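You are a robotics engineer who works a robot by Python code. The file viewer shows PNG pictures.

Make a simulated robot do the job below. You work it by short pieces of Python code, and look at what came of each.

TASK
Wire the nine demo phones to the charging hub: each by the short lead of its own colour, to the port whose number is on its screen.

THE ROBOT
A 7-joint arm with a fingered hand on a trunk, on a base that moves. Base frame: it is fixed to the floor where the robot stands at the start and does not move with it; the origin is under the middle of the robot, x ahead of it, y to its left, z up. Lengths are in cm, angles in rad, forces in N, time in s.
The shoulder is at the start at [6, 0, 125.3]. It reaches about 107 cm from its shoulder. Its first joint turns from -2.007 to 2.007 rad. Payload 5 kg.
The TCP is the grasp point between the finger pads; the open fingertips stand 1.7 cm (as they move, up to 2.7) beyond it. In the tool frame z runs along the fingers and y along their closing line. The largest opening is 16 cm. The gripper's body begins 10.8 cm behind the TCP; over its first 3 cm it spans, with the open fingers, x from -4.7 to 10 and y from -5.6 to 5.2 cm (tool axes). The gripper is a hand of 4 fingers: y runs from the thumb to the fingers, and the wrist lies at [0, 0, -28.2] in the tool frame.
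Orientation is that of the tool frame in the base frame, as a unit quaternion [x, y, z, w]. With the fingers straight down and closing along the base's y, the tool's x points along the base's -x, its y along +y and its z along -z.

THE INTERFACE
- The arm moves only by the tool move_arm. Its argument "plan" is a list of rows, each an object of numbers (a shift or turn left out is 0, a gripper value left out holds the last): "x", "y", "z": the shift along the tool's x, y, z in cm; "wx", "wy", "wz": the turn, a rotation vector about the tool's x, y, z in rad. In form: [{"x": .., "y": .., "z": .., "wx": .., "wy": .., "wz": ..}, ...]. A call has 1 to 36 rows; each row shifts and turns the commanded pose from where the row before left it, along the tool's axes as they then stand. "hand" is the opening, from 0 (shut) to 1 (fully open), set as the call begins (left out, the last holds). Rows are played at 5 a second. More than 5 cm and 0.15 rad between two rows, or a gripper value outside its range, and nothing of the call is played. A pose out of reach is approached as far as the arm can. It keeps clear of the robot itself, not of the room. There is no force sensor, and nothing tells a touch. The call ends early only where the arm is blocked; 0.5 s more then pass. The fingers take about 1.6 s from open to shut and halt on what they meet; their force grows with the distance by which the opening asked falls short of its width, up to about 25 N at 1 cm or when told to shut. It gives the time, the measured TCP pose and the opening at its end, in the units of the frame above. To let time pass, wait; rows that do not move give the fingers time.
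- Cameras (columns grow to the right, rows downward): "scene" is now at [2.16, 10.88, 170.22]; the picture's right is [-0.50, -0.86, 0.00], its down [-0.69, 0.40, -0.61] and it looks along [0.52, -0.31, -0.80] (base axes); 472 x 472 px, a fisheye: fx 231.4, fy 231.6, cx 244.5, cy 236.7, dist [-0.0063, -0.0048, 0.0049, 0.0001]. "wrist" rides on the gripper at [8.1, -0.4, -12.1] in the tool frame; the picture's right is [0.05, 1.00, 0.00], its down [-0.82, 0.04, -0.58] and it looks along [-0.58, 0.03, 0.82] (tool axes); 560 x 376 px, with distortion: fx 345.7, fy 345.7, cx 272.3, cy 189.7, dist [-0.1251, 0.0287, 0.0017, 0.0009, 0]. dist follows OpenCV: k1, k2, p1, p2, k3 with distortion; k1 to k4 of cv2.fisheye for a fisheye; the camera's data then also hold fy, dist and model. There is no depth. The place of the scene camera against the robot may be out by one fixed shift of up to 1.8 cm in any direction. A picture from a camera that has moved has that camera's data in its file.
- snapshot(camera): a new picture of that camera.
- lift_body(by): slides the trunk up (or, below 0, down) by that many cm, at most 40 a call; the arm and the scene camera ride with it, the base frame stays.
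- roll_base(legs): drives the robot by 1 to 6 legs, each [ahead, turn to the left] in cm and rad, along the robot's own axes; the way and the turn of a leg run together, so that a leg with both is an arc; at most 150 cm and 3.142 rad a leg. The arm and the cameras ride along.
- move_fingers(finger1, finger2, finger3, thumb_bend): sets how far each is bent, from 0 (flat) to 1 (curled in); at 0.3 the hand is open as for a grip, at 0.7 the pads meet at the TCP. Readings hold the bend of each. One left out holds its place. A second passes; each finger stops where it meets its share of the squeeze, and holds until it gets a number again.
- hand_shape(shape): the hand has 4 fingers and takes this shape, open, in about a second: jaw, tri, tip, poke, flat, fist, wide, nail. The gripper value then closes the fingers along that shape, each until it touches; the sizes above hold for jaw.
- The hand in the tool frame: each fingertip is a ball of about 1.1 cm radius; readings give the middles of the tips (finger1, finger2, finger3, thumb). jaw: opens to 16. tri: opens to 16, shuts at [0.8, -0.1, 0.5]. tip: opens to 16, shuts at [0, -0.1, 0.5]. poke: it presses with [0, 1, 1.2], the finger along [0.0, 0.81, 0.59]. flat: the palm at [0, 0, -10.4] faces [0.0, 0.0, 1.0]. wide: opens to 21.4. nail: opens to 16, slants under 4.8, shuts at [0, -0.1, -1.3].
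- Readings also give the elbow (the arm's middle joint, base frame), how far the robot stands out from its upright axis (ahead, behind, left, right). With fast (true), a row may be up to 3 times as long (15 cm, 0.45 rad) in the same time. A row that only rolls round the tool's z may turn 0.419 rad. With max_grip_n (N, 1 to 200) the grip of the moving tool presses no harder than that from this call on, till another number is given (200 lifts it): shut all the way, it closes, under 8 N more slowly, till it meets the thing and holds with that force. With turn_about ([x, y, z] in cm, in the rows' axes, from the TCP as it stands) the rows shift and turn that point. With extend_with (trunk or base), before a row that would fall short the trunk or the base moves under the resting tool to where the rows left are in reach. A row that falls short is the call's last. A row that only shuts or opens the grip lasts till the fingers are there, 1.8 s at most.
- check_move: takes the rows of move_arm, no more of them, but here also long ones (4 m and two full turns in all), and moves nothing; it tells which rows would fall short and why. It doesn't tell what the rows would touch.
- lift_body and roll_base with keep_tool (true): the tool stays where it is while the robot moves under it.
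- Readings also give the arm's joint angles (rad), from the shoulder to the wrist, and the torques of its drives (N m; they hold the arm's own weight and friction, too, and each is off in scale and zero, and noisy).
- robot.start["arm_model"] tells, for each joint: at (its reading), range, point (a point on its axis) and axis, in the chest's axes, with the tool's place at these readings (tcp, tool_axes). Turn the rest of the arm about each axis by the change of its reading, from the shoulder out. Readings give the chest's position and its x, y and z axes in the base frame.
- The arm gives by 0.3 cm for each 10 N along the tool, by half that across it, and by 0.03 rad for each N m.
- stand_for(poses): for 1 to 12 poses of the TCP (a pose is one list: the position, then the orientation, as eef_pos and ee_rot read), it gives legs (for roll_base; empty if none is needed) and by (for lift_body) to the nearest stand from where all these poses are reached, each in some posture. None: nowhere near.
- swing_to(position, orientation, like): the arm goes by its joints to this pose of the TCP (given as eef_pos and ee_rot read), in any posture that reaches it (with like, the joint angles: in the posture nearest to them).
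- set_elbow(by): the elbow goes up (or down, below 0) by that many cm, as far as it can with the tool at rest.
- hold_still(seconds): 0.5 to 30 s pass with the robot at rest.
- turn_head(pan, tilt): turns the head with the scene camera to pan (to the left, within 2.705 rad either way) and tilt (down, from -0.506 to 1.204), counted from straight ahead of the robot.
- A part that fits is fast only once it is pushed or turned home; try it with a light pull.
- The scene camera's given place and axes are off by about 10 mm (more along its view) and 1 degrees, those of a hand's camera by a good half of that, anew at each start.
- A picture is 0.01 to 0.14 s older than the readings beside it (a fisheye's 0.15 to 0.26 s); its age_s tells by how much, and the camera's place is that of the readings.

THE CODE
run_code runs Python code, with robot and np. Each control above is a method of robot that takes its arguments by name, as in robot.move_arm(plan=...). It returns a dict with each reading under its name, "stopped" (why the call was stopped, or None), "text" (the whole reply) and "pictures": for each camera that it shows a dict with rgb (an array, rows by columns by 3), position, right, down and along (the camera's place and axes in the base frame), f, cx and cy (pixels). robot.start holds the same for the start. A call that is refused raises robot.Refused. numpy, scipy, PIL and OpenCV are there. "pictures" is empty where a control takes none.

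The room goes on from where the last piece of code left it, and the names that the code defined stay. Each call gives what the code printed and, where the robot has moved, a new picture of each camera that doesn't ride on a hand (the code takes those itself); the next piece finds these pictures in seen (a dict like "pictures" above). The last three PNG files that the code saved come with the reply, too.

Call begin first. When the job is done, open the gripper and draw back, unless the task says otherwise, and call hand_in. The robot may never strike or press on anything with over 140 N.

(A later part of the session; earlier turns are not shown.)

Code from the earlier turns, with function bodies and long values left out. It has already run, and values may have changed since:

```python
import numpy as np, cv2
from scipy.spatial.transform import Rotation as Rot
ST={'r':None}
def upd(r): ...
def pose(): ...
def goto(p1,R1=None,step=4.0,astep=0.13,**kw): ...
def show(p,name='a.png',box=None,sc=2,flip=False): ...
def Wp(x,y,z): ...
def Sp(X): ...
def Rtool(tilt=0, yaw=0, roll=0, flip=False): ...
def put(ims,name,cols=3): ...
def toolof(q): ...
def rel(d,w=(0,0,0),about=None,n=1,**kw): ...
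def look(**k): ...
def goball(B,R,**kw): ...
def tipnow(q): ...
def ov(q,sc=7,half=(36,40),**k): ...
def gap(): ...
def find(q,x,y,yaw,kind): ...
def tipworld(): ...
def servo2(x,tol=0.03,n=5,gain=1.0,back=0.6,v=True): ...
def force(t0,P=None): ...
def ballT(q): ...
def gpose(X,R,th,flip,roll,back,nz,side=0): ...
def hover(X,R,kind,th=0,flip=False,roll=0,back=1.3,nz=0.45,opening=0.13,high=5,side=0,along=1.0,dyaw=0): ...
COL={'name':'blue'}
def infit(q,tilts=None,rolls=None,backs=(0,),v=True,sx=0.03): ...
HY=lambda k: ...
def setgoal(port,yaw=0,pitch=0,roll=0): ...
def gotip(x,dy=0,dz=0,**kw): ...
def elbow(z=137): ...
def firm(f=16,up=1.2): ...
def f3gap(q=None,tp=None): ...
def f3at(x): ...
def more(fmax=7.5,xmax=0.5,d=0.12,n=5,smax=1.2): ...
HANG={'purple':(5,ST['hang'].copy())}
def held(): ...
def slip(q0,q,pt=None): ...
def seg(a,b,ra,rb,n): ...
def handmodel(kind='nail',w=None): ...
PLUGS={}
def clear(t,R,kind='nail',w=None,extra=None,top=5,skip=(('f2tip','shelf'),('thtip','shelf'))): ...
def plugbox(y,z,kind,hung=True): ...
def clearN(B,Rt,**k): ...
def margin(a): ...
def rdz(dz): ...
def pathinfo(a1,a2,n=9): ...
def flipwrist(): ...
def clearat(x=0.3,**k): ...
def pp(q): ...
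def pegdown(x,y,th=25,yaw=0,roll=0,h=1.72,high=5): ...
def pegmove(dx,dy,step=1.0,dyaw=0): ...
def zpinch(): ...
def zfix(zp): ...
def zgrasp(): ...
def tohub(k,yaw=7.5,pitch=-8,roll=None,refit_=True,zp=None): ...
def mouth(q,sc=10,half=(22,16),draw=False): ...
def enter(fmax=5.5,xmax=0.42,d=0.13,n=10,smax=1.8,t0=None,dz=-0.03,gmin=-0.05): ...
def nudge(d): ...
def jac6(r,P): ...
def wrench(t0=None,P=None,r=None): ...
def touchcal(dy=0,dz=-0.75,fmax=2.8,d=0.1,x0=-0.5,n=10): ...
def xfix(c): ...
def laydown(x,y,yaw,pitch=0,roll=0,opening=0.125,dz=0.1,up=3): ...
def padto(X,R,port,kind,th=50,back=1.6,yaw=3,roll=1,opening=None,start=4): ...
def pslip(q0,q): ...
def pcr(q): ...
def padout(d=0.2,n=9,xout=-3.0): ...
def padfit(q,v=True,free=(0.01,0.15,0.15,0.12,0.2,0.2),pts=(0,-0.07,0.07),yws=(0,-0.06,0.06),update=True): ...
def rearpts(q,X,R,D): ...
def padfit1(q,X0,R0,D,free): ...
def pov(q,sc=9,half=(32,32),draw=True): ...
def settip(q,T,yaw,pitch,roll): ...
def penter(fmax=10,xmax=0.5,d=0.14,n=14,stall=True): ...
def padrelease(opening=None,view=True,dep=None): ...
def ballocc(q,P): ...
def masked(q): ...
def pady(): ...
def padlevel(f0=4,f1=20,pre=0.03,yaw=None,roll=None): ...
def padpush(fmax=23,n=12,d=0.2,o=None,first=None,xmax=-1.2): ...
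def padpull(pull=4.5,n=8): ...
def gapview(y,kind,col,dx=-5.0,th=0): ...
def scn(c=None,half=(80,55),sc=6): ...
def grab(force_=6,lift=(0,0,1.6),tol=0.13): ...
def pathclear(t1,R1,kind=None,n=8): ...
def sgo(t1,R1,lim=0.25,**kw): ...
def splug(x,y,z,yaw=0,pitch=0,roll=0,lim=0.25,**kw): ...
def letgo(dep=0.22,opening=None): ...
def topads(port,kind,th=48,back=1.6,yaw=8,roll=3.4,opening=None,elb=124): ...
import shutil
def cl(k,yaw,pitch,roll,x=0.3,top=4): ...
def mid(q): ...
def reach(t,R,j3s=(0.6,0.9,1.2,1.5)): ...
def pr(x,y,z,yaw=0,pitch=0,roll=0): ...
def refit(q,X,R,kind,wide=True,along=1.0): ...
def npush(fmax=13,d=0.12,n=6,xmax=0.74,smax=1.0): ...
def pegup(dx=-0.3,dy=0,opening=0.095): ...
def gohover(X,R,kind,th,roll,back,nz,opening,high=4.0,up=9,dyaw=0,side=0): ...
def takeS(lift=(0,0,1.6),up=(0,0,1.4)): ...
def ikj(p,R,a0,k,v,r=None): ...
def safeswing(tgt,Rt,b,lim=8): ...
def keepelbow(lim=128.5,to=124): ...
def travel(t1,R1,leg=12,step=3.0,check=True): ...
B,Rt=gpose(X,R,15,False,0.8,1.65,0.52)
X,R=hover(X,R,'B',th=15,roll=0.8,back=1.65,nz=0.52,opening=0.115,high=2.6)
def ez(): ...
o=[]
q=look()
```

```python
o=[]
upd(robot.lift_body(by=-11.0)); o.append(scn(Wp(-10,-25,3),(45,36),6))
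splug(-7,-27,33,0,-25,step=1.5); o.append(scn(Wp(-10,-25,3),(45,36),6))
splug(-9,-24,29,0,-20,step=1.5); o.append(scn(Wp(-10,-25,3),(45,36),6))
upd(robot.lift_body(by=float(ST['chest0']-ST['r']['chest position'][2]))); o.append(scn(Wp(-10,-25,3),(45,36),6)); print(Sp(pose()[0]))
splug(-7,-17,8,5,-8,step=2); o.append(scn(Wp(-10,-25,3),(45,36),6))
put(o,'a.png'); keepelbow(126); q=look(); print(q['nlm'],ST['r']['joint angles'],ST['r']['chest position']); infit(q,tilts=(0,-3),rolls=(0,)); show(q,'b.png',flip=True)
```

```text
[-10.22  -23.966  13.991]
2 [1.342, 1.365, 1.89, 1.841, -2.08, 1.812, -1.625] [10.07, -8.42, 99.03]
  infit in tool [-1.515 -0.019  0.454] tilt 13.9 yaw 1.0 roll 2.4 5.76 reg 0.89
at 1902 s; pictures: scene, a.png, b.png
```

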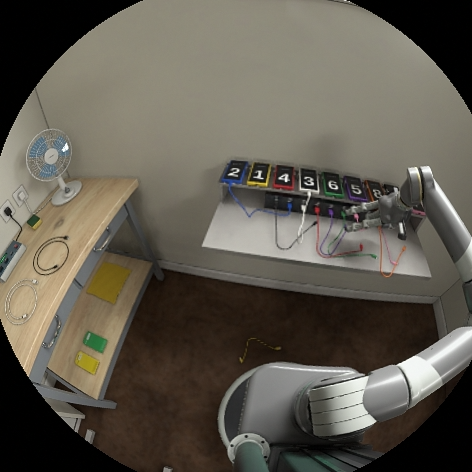

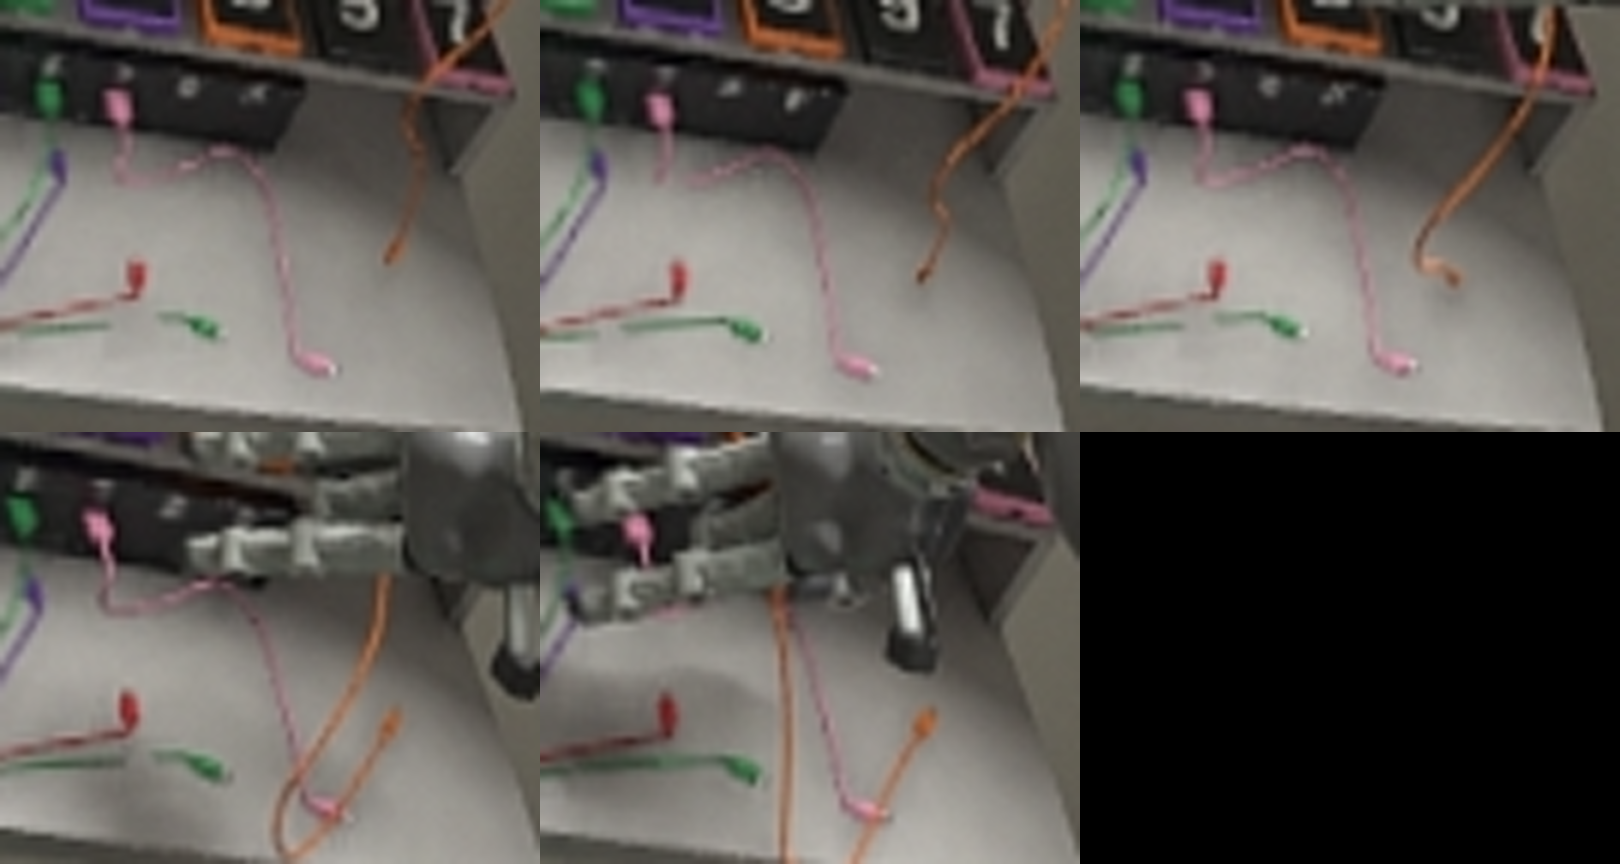

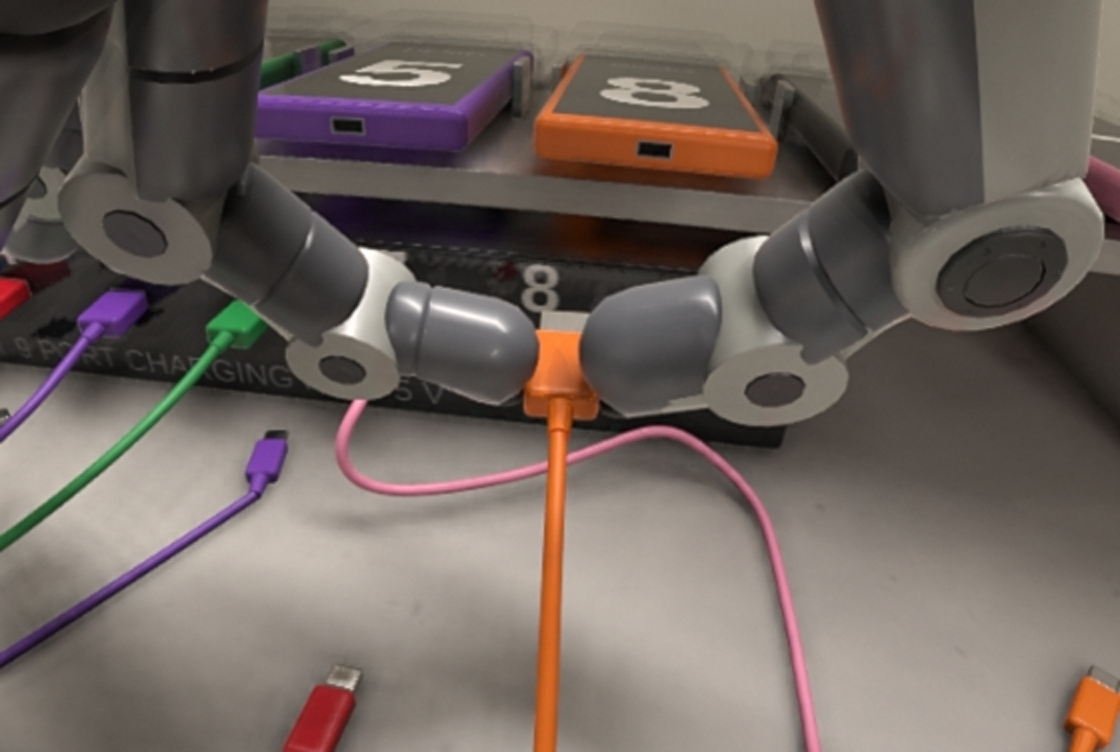

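```python
print(ST['r']['elbow']); elbow(124)
setgoal((HY(8),4.0),6.3,-8,1.0); print(clearat(0.3),f3at(0.3))
gotip(-3.0,dz=1.2); q=look(verbose=True); print(q['nlm'],Sp(toolof(q)[0])-Sp(pose()[0]),ST['r']['joint angles'])
q=look(s=0.8,verbose=True); print(q['nlm'],Sp(toolof(q)[0])-Sp(pose()[0]))
infit(q,tilts=(0,-3),rolls=(0,)); print(zpinch()); put([ov(q),ov(q,draw=False)],'c.png'); show(q,'b.png',flip=True)
```

```text
[24.69, -45.88, 108.4]
[(-0.0, 'f3', 'hub'), (0.41, 'f2', 'H7'), (0.41, 'f2tip', 'H7'), (0.52, 'f2', 'H7r'), (0.52, 'f2tip', 'H7r')] 0.09
loc 1154 5 P5:0.2 P6:0.0 N7:0.2 d6u:0.3 t8:0.2 d [-0.077 -0.02   0.047] sd [0.021 0.01  0.01 ]
5 [0.082 0.    0.001] [1.302, 0.939, 1.466, 1.765, -1.436, 1.197, -1.562]
loc 1155 5 P5:0.2 P6:0.0 N7:0.2 d6u:0.2 t8:0.2 d [-0.077 -0.02   0.048] sd [0.021 0.01  0.01 ]
5 [0.082 0.    0.001]
  infit in tool [-1.516 -0.018  0.44 ] tilt 14.1 yaw 1.0 roll 2.7 6.55 reg 0.94
0.058230947749440876
at 1904 s; pictures: scene, c.png, b.png
```

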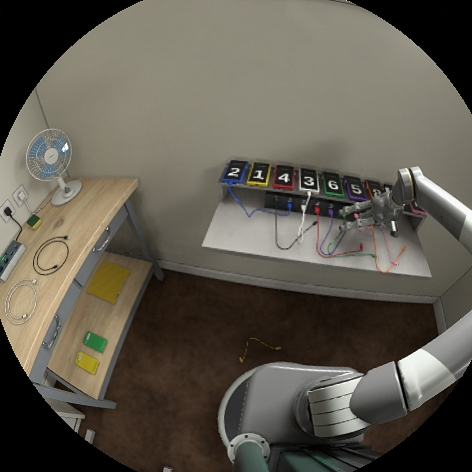

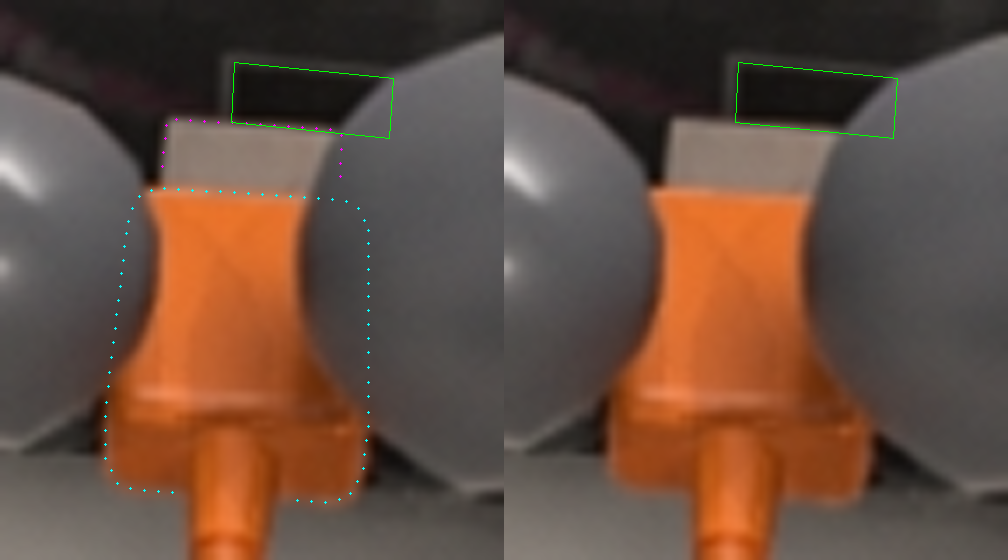

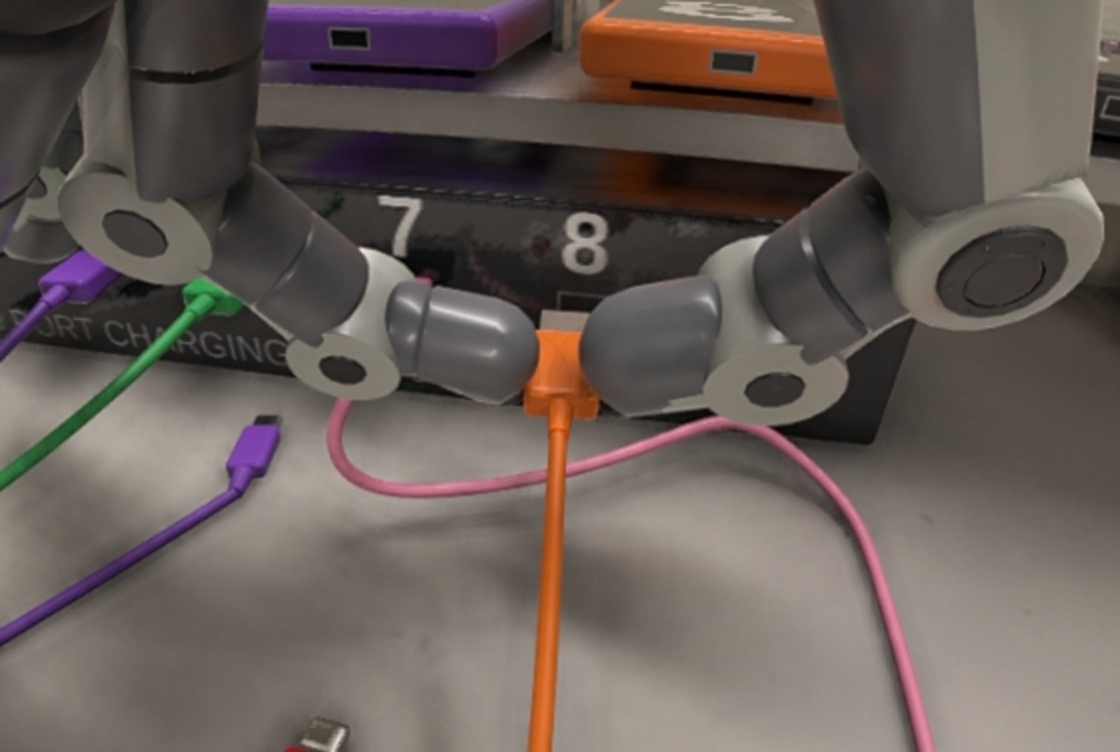

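```python
setgoal((HY(8),4.0),6.8,-9.5,1.2); print(clearat(0.3),f3at(0.3))
c=touchcal(dy=0,dz=0.75,fmax=2.5); xfix(c-0.015); print(clearat(0.3),f3at(0.3))
gotip(-1.0,dz=0.1); q=servo2(-0.35,tol=0.05,n=4); put([ov(q),ov(q,draw=False)],'c.png'); put([mouth(q)],'a.png')
```

```text
[(0.14, 'f3', 'hub'), (0.39, 'f2', 'H7'), (0.39, 'f2tip', 'H7'), (0.47, 'f2', 'H7r'), (0.47, 'f2tip', 'H7r')] 0.25
 touch lm 4 tip [ -0.502 -15.764   4.75 ] corner -0.401 F [ 0.1 -0.2  0.5] f3 1.06
 touch lm 4 tip [ -0.356 -15.749   4.747] corner -0.255 F [ 0.1  0.2 -0. ] f3 0.91
 touch lm 5 tip [ -0.216 -15.726   4.722] corner -0.115 F [-0.  -0.1  0.4] f3 0.78
 touch lm 7 tip [ -0.164 -15.683   4.77 ] corner -0.063 F [ 0.3 -0.   0.2] f3 0.72
 touch lm 6 tip [ -0.169 -15.683   4.757] corner -0.068 F [ 0.  -0.1  0.3] f3 0.73
 touch lm 5 tip [ -0.019 -15.661   4.72 ] corner 0.080 F [ 1.1 -0.1  1.5] f3 0.54
 touch lm 5 tip [ -0.013 -15.665   4.743] corner 0.086 F [3.4 0.1 0.1] f3 0.53
  xfix in tool [-1.465 -0.021  0.379] tilt 14.1 yaw 1.0 roll 2.7 zp 0.01
[(0.07, 'f3', 'hub'), (0.32, 'f2', 'H7'), (0.32, 'f2tip', 'H7'), (0.44, 'f2', 'H7r'), (0.44, 'f2tip', 'H7r')] 0.17
  servo 0 lm 5 tip [ -1.062 -15.508   4.103] rot [-0.1  0.1  0. ]
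  servo 1 lm 5 tip [ -0.232 -15.664   3.864] rot [-0.2  0.  -0.1]
  servo 2 lm 5 tip [ -0.368 -15.506   4.022] rot [-0.2 -0.   0. ]
  servo 3 lm 5 tip [ -0.38  -15.598   4.011] rot [-0.2 -0.1 -0. ]
at 1913 s; pictures: scene, c.png, a.png
```

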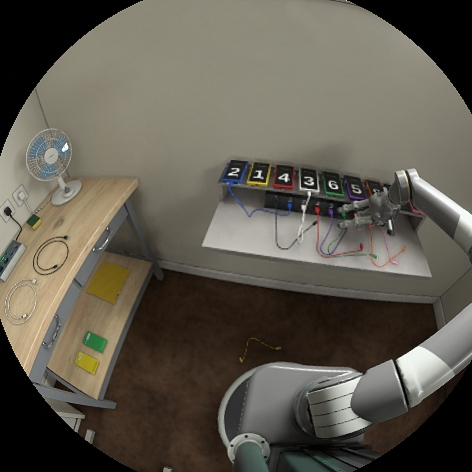

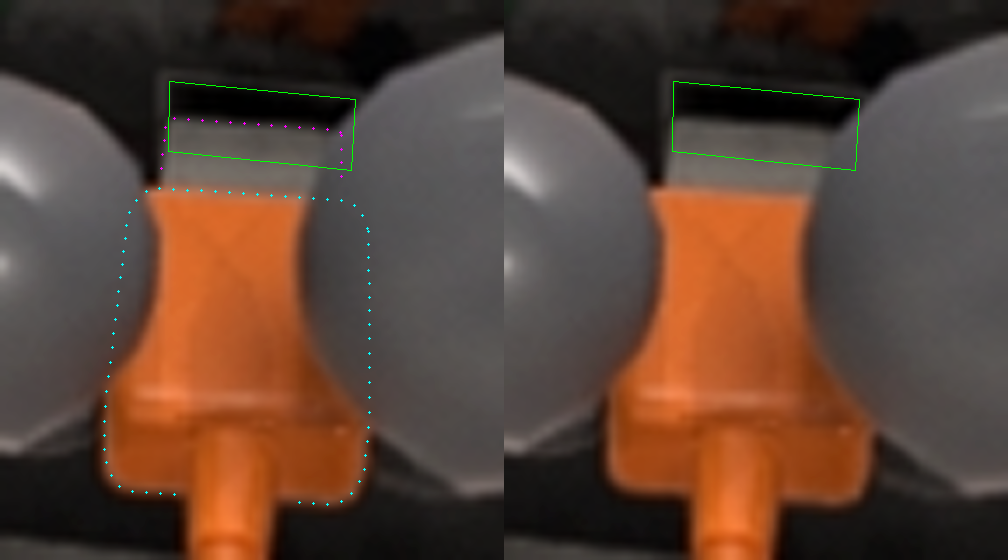

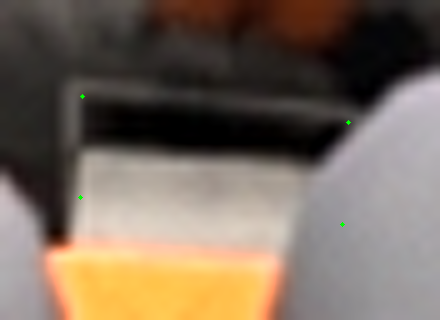

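```python
q=enter(fmax=6.5,xmax=0.34,dz=0,gmin=-0.1)
```

```text
enter lm 5 tip [ -0.241 -15.602   4.006] F [ 0.1  0.5 -0.8] slip [-0.  0.  1.] f3 0.71
 enter lm 5 tip [ -0.109 -15.585   3.973] F [ 0.   0.4 -0.3] slip [0.1 0.  1. ] f3 0.57
 enter lm 5 tip [ -0.006 -15.593   4.031] F [-0.2  0.4  1.4] slip [-0.1 -0.   1. ] f3 0.47
 enter lm 5 tip [  0.061 -15.619   4.027] F [ 1.7 -1.   1. ] slip [0.2 0.  1. ] f3 0.41
 enter lm 5 tip [  0.14  -15.601   4.027] F [ 3.8 -0.3  1. ] slip [-0.1 -0.   1. ] f3 0.33
 enter lm 4 tip [  0.208 -15.608   4.03 ] F [ 7.7 -1.1  0.7] slip [0.5 0.1 1. ] f3 0.26
at 1916 s; pictures: scene, a.png
```

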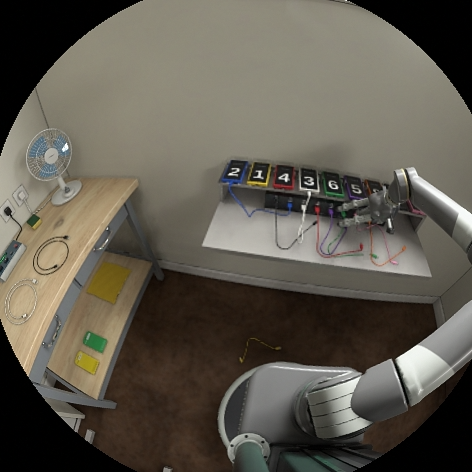

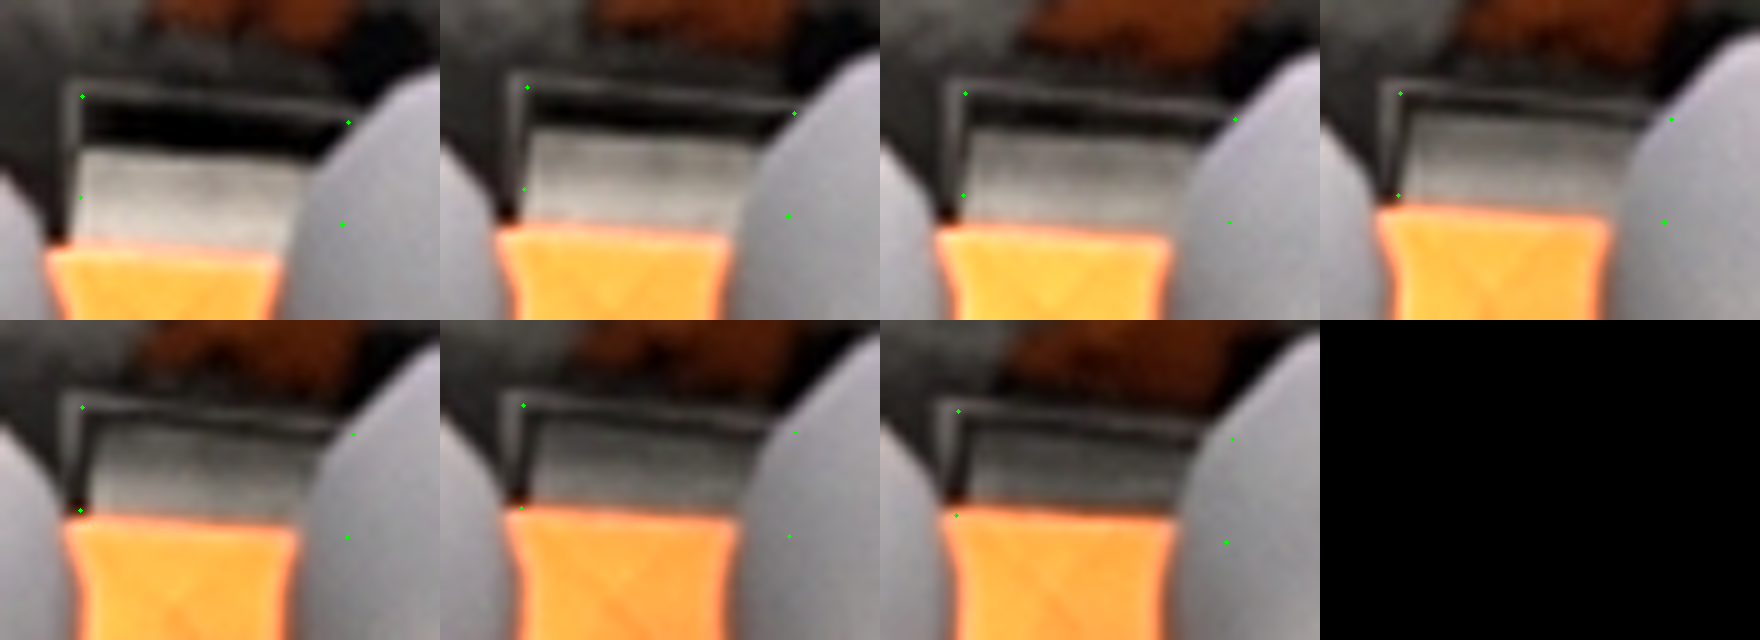

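```python
rel((0,0,0),(0,np.radians(1.5),np.radians(-0.6)),about=tipworld()); q=look(); print(Sp(tipnow(q)[0]),force(ST['t0']).round(1),f3gap(q))
X,R=letgo(0.24); shutil.copy('a.png','c.png')
if abs(Sp(X)[2]-3.85)<0.3 and ST['hang'][0]>0.1: topads((HY(8),4.0),'B',yaw=6)
```

```text
[  0.206 -15.614   4.043] [ 7.  -1.6  0.3] 0.03
hang depth 0.21 pos [ -0.687 -15.679   3.896] yaw 5.5 pitch(down+) -8.6 roll -0.1 4.31
hang depth 0.22 pos [ -0.679 -15.679   3.889] yaw 5.4 pitch(down+) -8.8 roll -0.1 5.16
[(0.41, 'f2', 'H7r'), (0.41, 'f2tip', 'H7r'), (0.56, 'f2tip', 'H7'), (0.68, 'f2', 'H7')]
pads at [ -2.231 -15.75    3.545] err [-0.02 -0.08  0.1 ] lm 11 F [-0.8  0.   1.2] [1.517, 1.098, 1.494, 2.032, -1.787, 0.614, -1.035]
at 1928 s; pictures: scene, c.png, a.png, b.png
```

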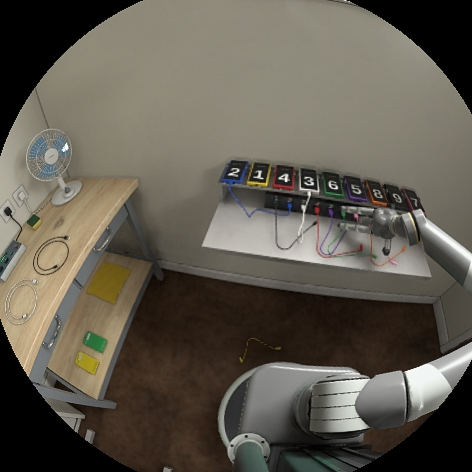

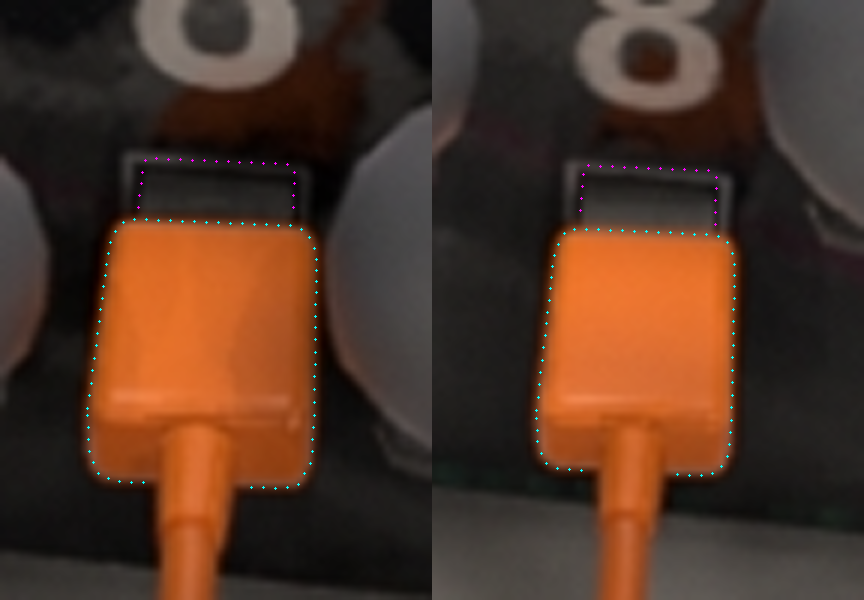

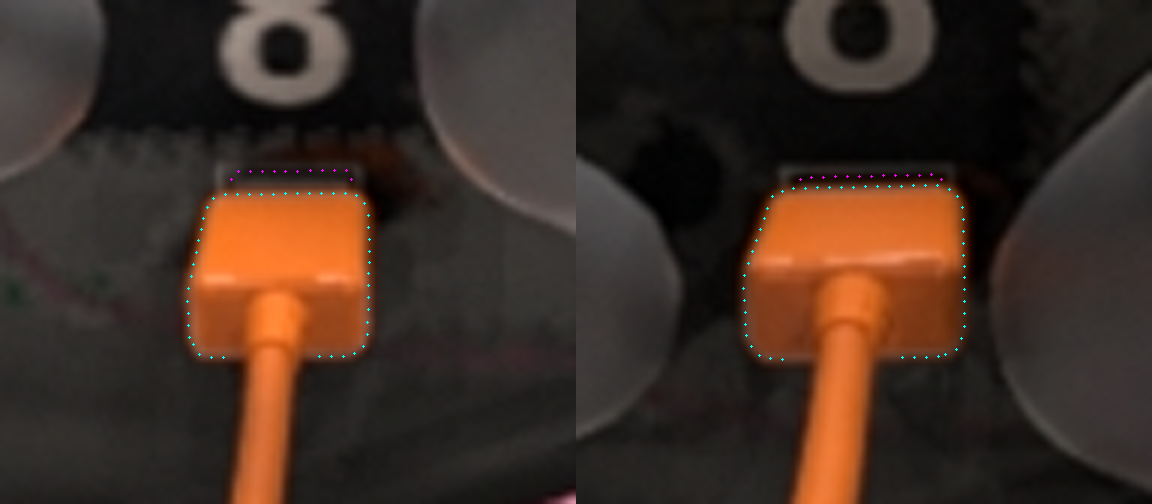

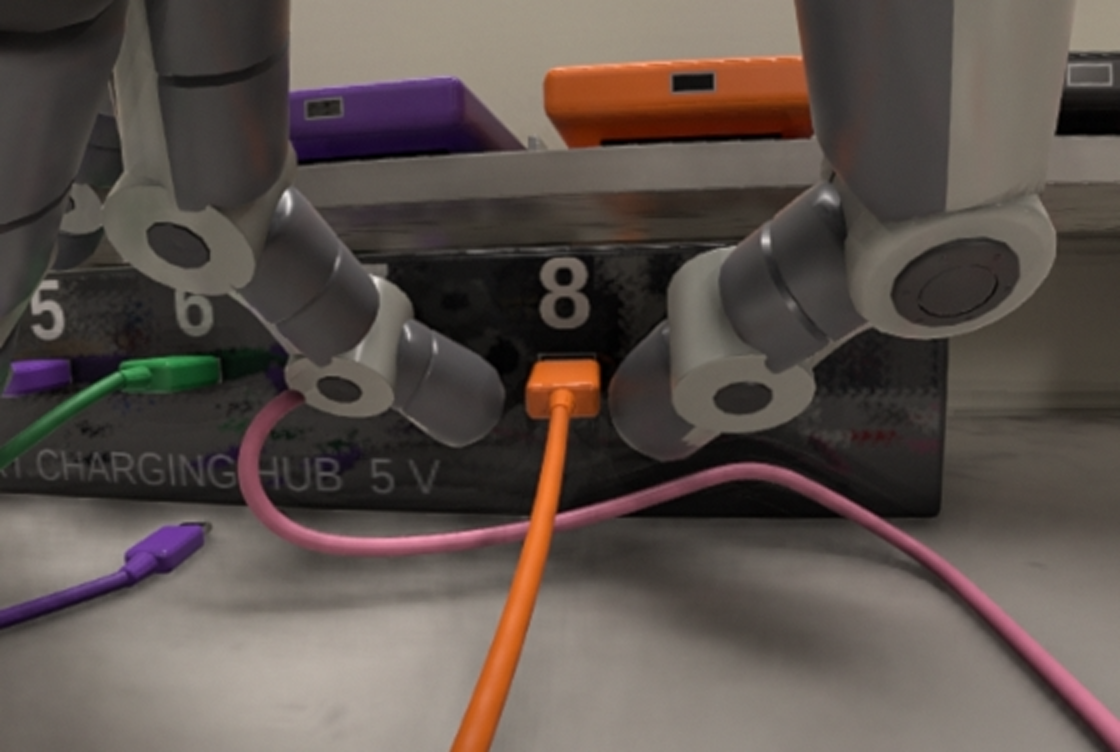

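```python
o=padlevel(); o=padpush(fmax=22,o=o)
put(o[-8:],'a.png',cols=4)
```

```text
shut [ -2.272 -15.738   3.58 ] 1.08 level [ -2.264 -15.531   4.029] 1.03 F [ 3.3  0.5 -0.9] [0.01, 0.68, 0.02, 0.67] 0.09
 push lm 10 [ -2.199 -15.524   4.012] F [ 6.7  0.5 -1.3] slip [-0.2 -0.   1. ] f3 1.69
 push lm 9 [ -2.045 -15.535   3.964] F [ 7.5 -0.1  0.4] slip [-0.7 -0.4  1. ] f3 1.53
 push lm 9 [ -1.987 -15.546   3.948] F [10.8 -0.4 -0.7] slip [-0.8 -0.6  1. ] f3 1.46
 push lm 9 [ -1.922 -15.524   3.902] F [12.6  0.5 -0. ] slip [-0.8 -0.8  1. ] f3 1.36
 push lm 8 [ -1.598 -15.552   3.998] F [13.5 -0.1 -1.3] slip [-0.2 -0.1  1. ] f3 1.17
 push lm 8 [ -1.521 -15.546   3.945] F [12.4  0.2  0.5] slip [-0.2 -0.4  1. ] f3 1.05
 push lm 9 [ -1.498 -15.561   3.953] F [18.2 -0.7  0.9] slip [-0.  -0.4  1. ] f3 0.97
 push lm 8 [ -1.499 -15.528   3.946] F [25.3 -0.3 -0.9] slip [-1.  -0.4  1. ] f3 1.02
at 1936 s; pictures: scene, a.png
```

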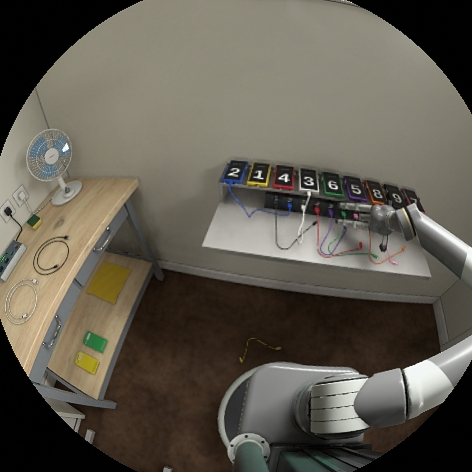

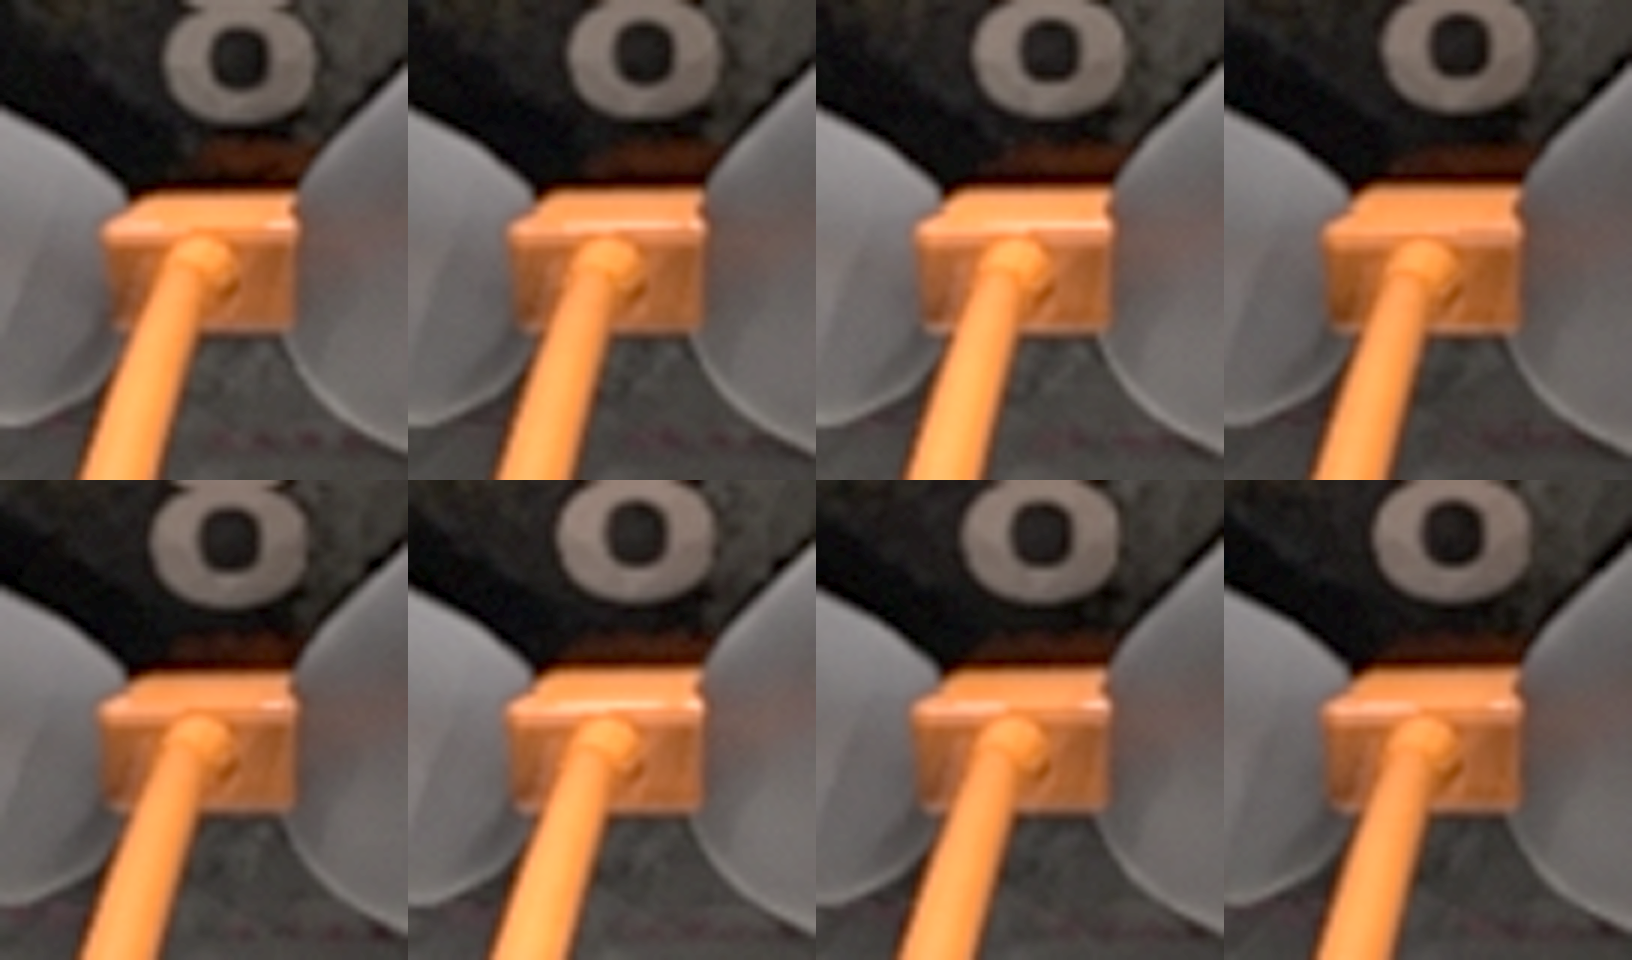

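```python
padpull(pull=3.5); padrelease(); PLUGS['H8']=plugbox(HY(8),4,'B',False); PLUGS['H8r']=((-3.4,-15.9,3.65),(-2.3,-15.3,4.3))
shutil.copy('a.png','c.png')
travel(Wp(-9,-12,19),Rtool(np.radians(22),np.radians(3),0)); travel(Wp(-9,21,19),Rtool(np.radians(26),np.radians(3),0))
COL['name']='black'; print(HANG['black']); hb=HANG['black']
ST['hang']=np.array(hb,float) if np.ndim(hb)==1 and len(hb)==6 else np.array([0.43,0,0,0,0,0.])
H1box=PLUGS.pop('H1')
topads((HY(1),4.0),'B',th=46,yaw=4,roll=2.5,opening=0.13)
```

```text
back -0.7 [ -1.538 -15.496   3.963] F [ 9.   0.4 -2.4]
 back -0.41 [ -1.622 -15.491   3.964] F [-1.5 -0.5 -1.6]
 back -0.12 [ -1.693 -15.434   4.022] F [-6.9 -1.8  1. ]
hang depth 0.89 pos [ -0.023 -15.615   4.025] yaw 2.8 pitch(down+) -0.2 roll 2.5 2.84
(1, array([ 0.43,  0.03, -0.05,  0.  ,  0.  ,  0.  ]))
Traceback (most recent call last):
  File "code347", line 5, in <module>
    ST['hang']=np.array(hb,float) if np.ndim(hb)==1 and len(hb)==6 else np.array([0.43,0,0,0,0,0.])
                                     ~~~~~~~^^^^
ValueError: setting an array element with a sequence. The requested array has an inhomogeneous shape after 1 dimensions. The detected shape was (2,) + inhomogeneous part.
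at 1948 s; pictures: scene, a.png, b.png, c.png
```

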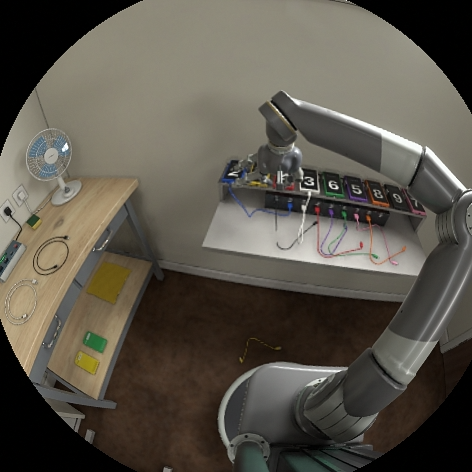

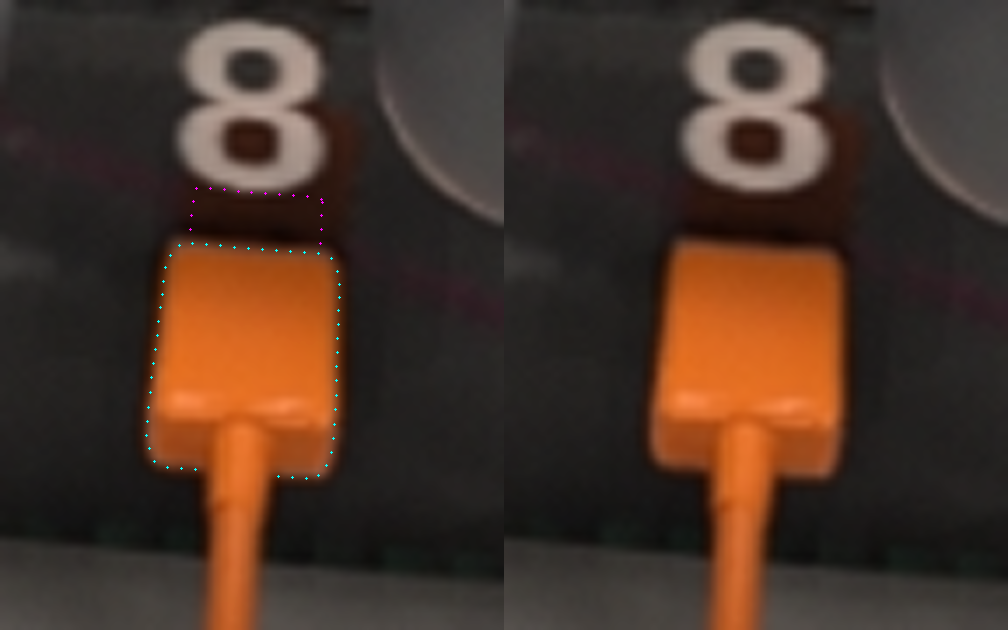

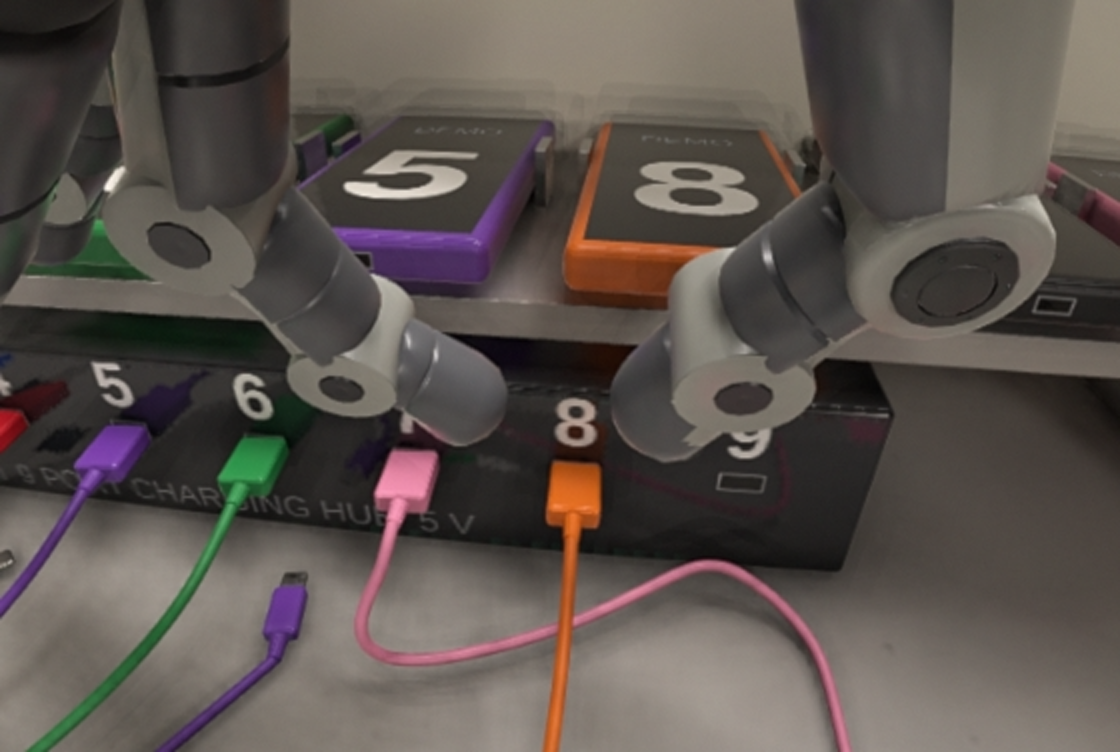

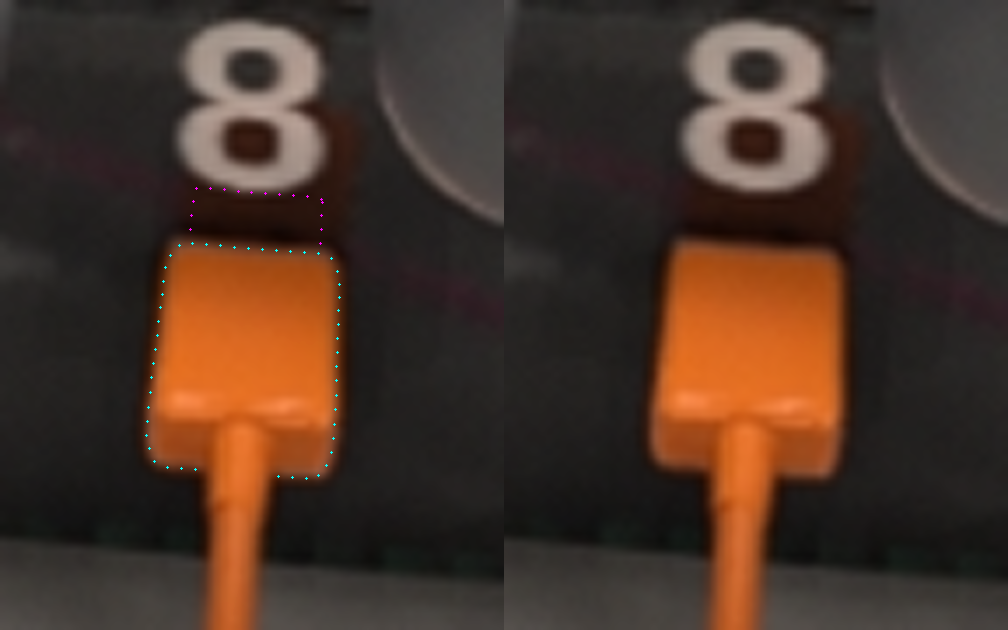

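```python
ST['hang']=HANG['black'][1].copy(); H1box=PLUGS.pop('H1'); PLUGS['H2']=((-2.35,14.86,3.64),(0,16.34,4.36))
topads((HY(1),4.0),'B',th=46,yaw=3.5,roll=1.5,opening=0.128)
```

```text
goto err [-0.07  0.34  0.25] 0.009
hang depth 0.43 pos [-0.476 20.751  3.952] yaw 4.1 pitch(down+) -4.9 roll 0.2 3.15
[(0.05, 'thtip', 'H2'), (0.13, 'th', 'H2r'), (0.13, 'thtip', 'H2r'), (0.17, 'th', 'H2')]
pads at [-2.032 20.567  3.792] err [-0.03  0.03  0.02] lm 5 F [-1.8 -0.9  1.5] [0.688, 0.984, 1.454, 2.039, -2.283, 1.225, -0.325]
at 1953 s; pictures: scene, a.png, b.png
```

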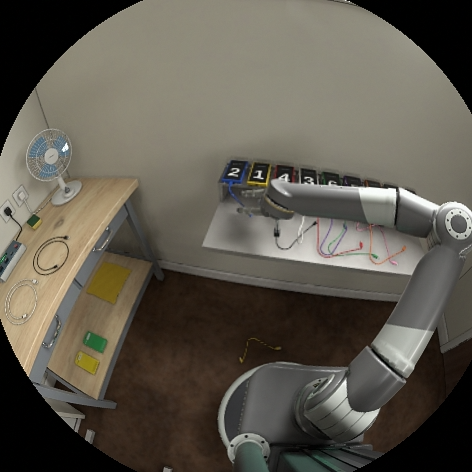

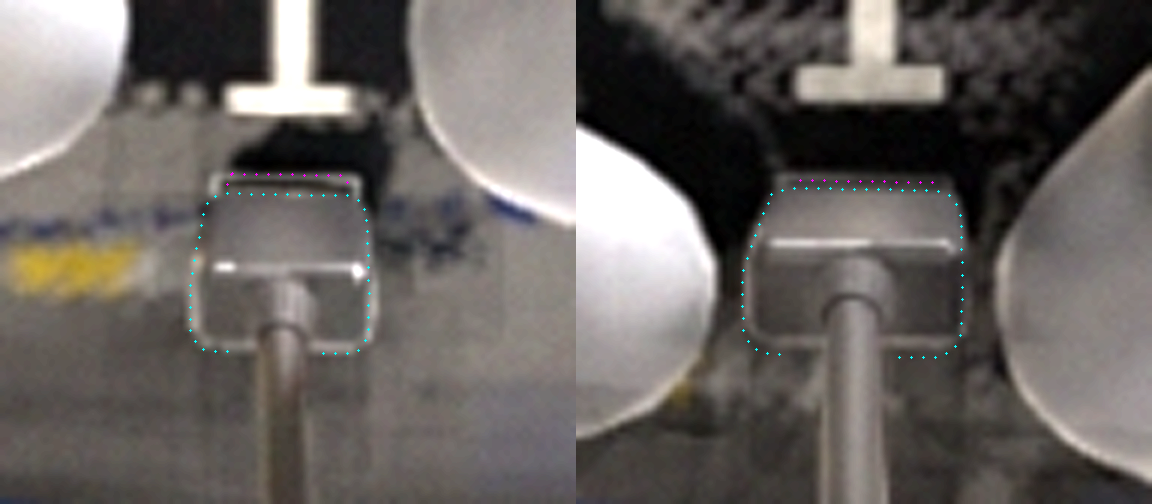

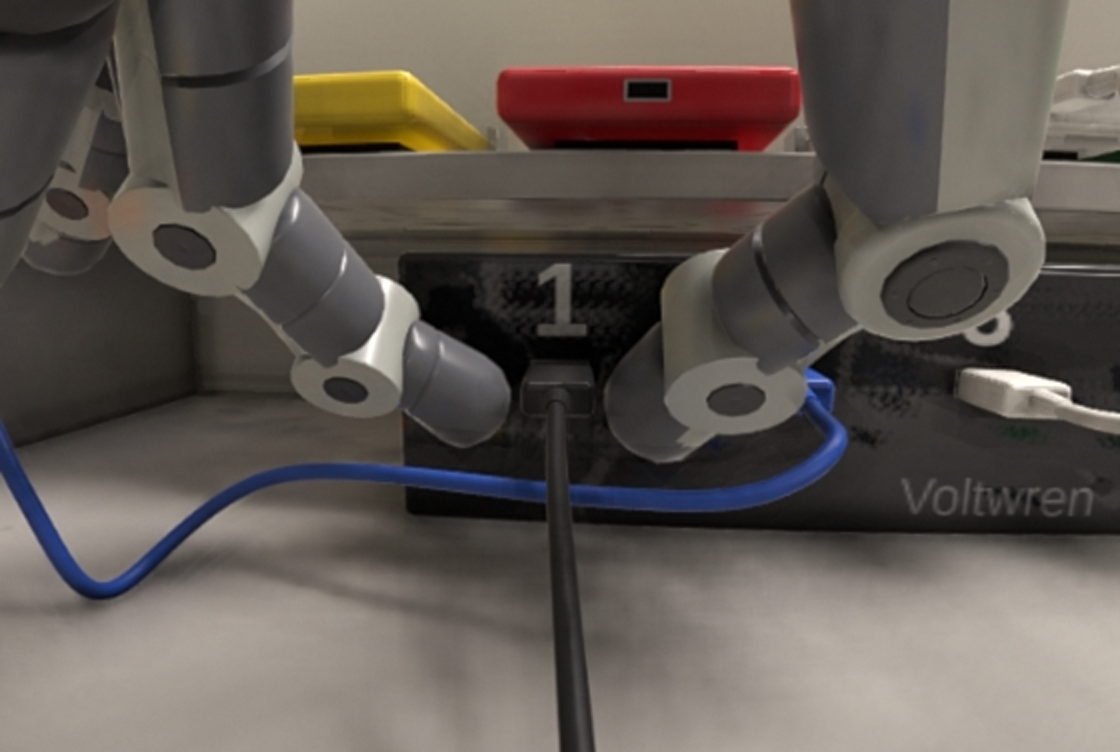

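```python
rel((0,0.06,0.1)); q=look(); print(Sp(ballT(q)[0]))
o=padlevel(pre=0.0); print(gap())
o2=padout(); put((o+o2)[-12:],'a.png',cols=4)
```

```text
[-2.066 20.55   3.865]
shut [-2.065 20.556  3.874] 0.86 level [-2.043 20.769  3.963] 0.87 F [-1.1  3.1  0.7] [0.0, 0.68, 0.0, 0.68] -0.02
0.79
 out lm 5 [-2.067 20.734  3.951] F [-3.2  1.6 -0.1] slip [-0.1  0.1  1. ]
 out lm 5 [-2.483 20.742  3.939] F [ 0.2  0.3 -0.2] slip [ 0.1 -0.3  0.9]
 out lm 5 [-2.713 20.76   3.931] F [ 0.1  0.4 -0. ] slip [ 0.3 -0.3  0.9]
 out lm 6 [-2.902 20.828  3.903] F [-0.1  0.4  0.1] slip [ 0.2 -0.3  0.9]
 out lm 6 [-3.083 20.789  3.905] F [ 0.1  0.3 -0.1] slip [ 0.3 -0.3  0.9]
at 1961 s; pictures: scene, a.png
```

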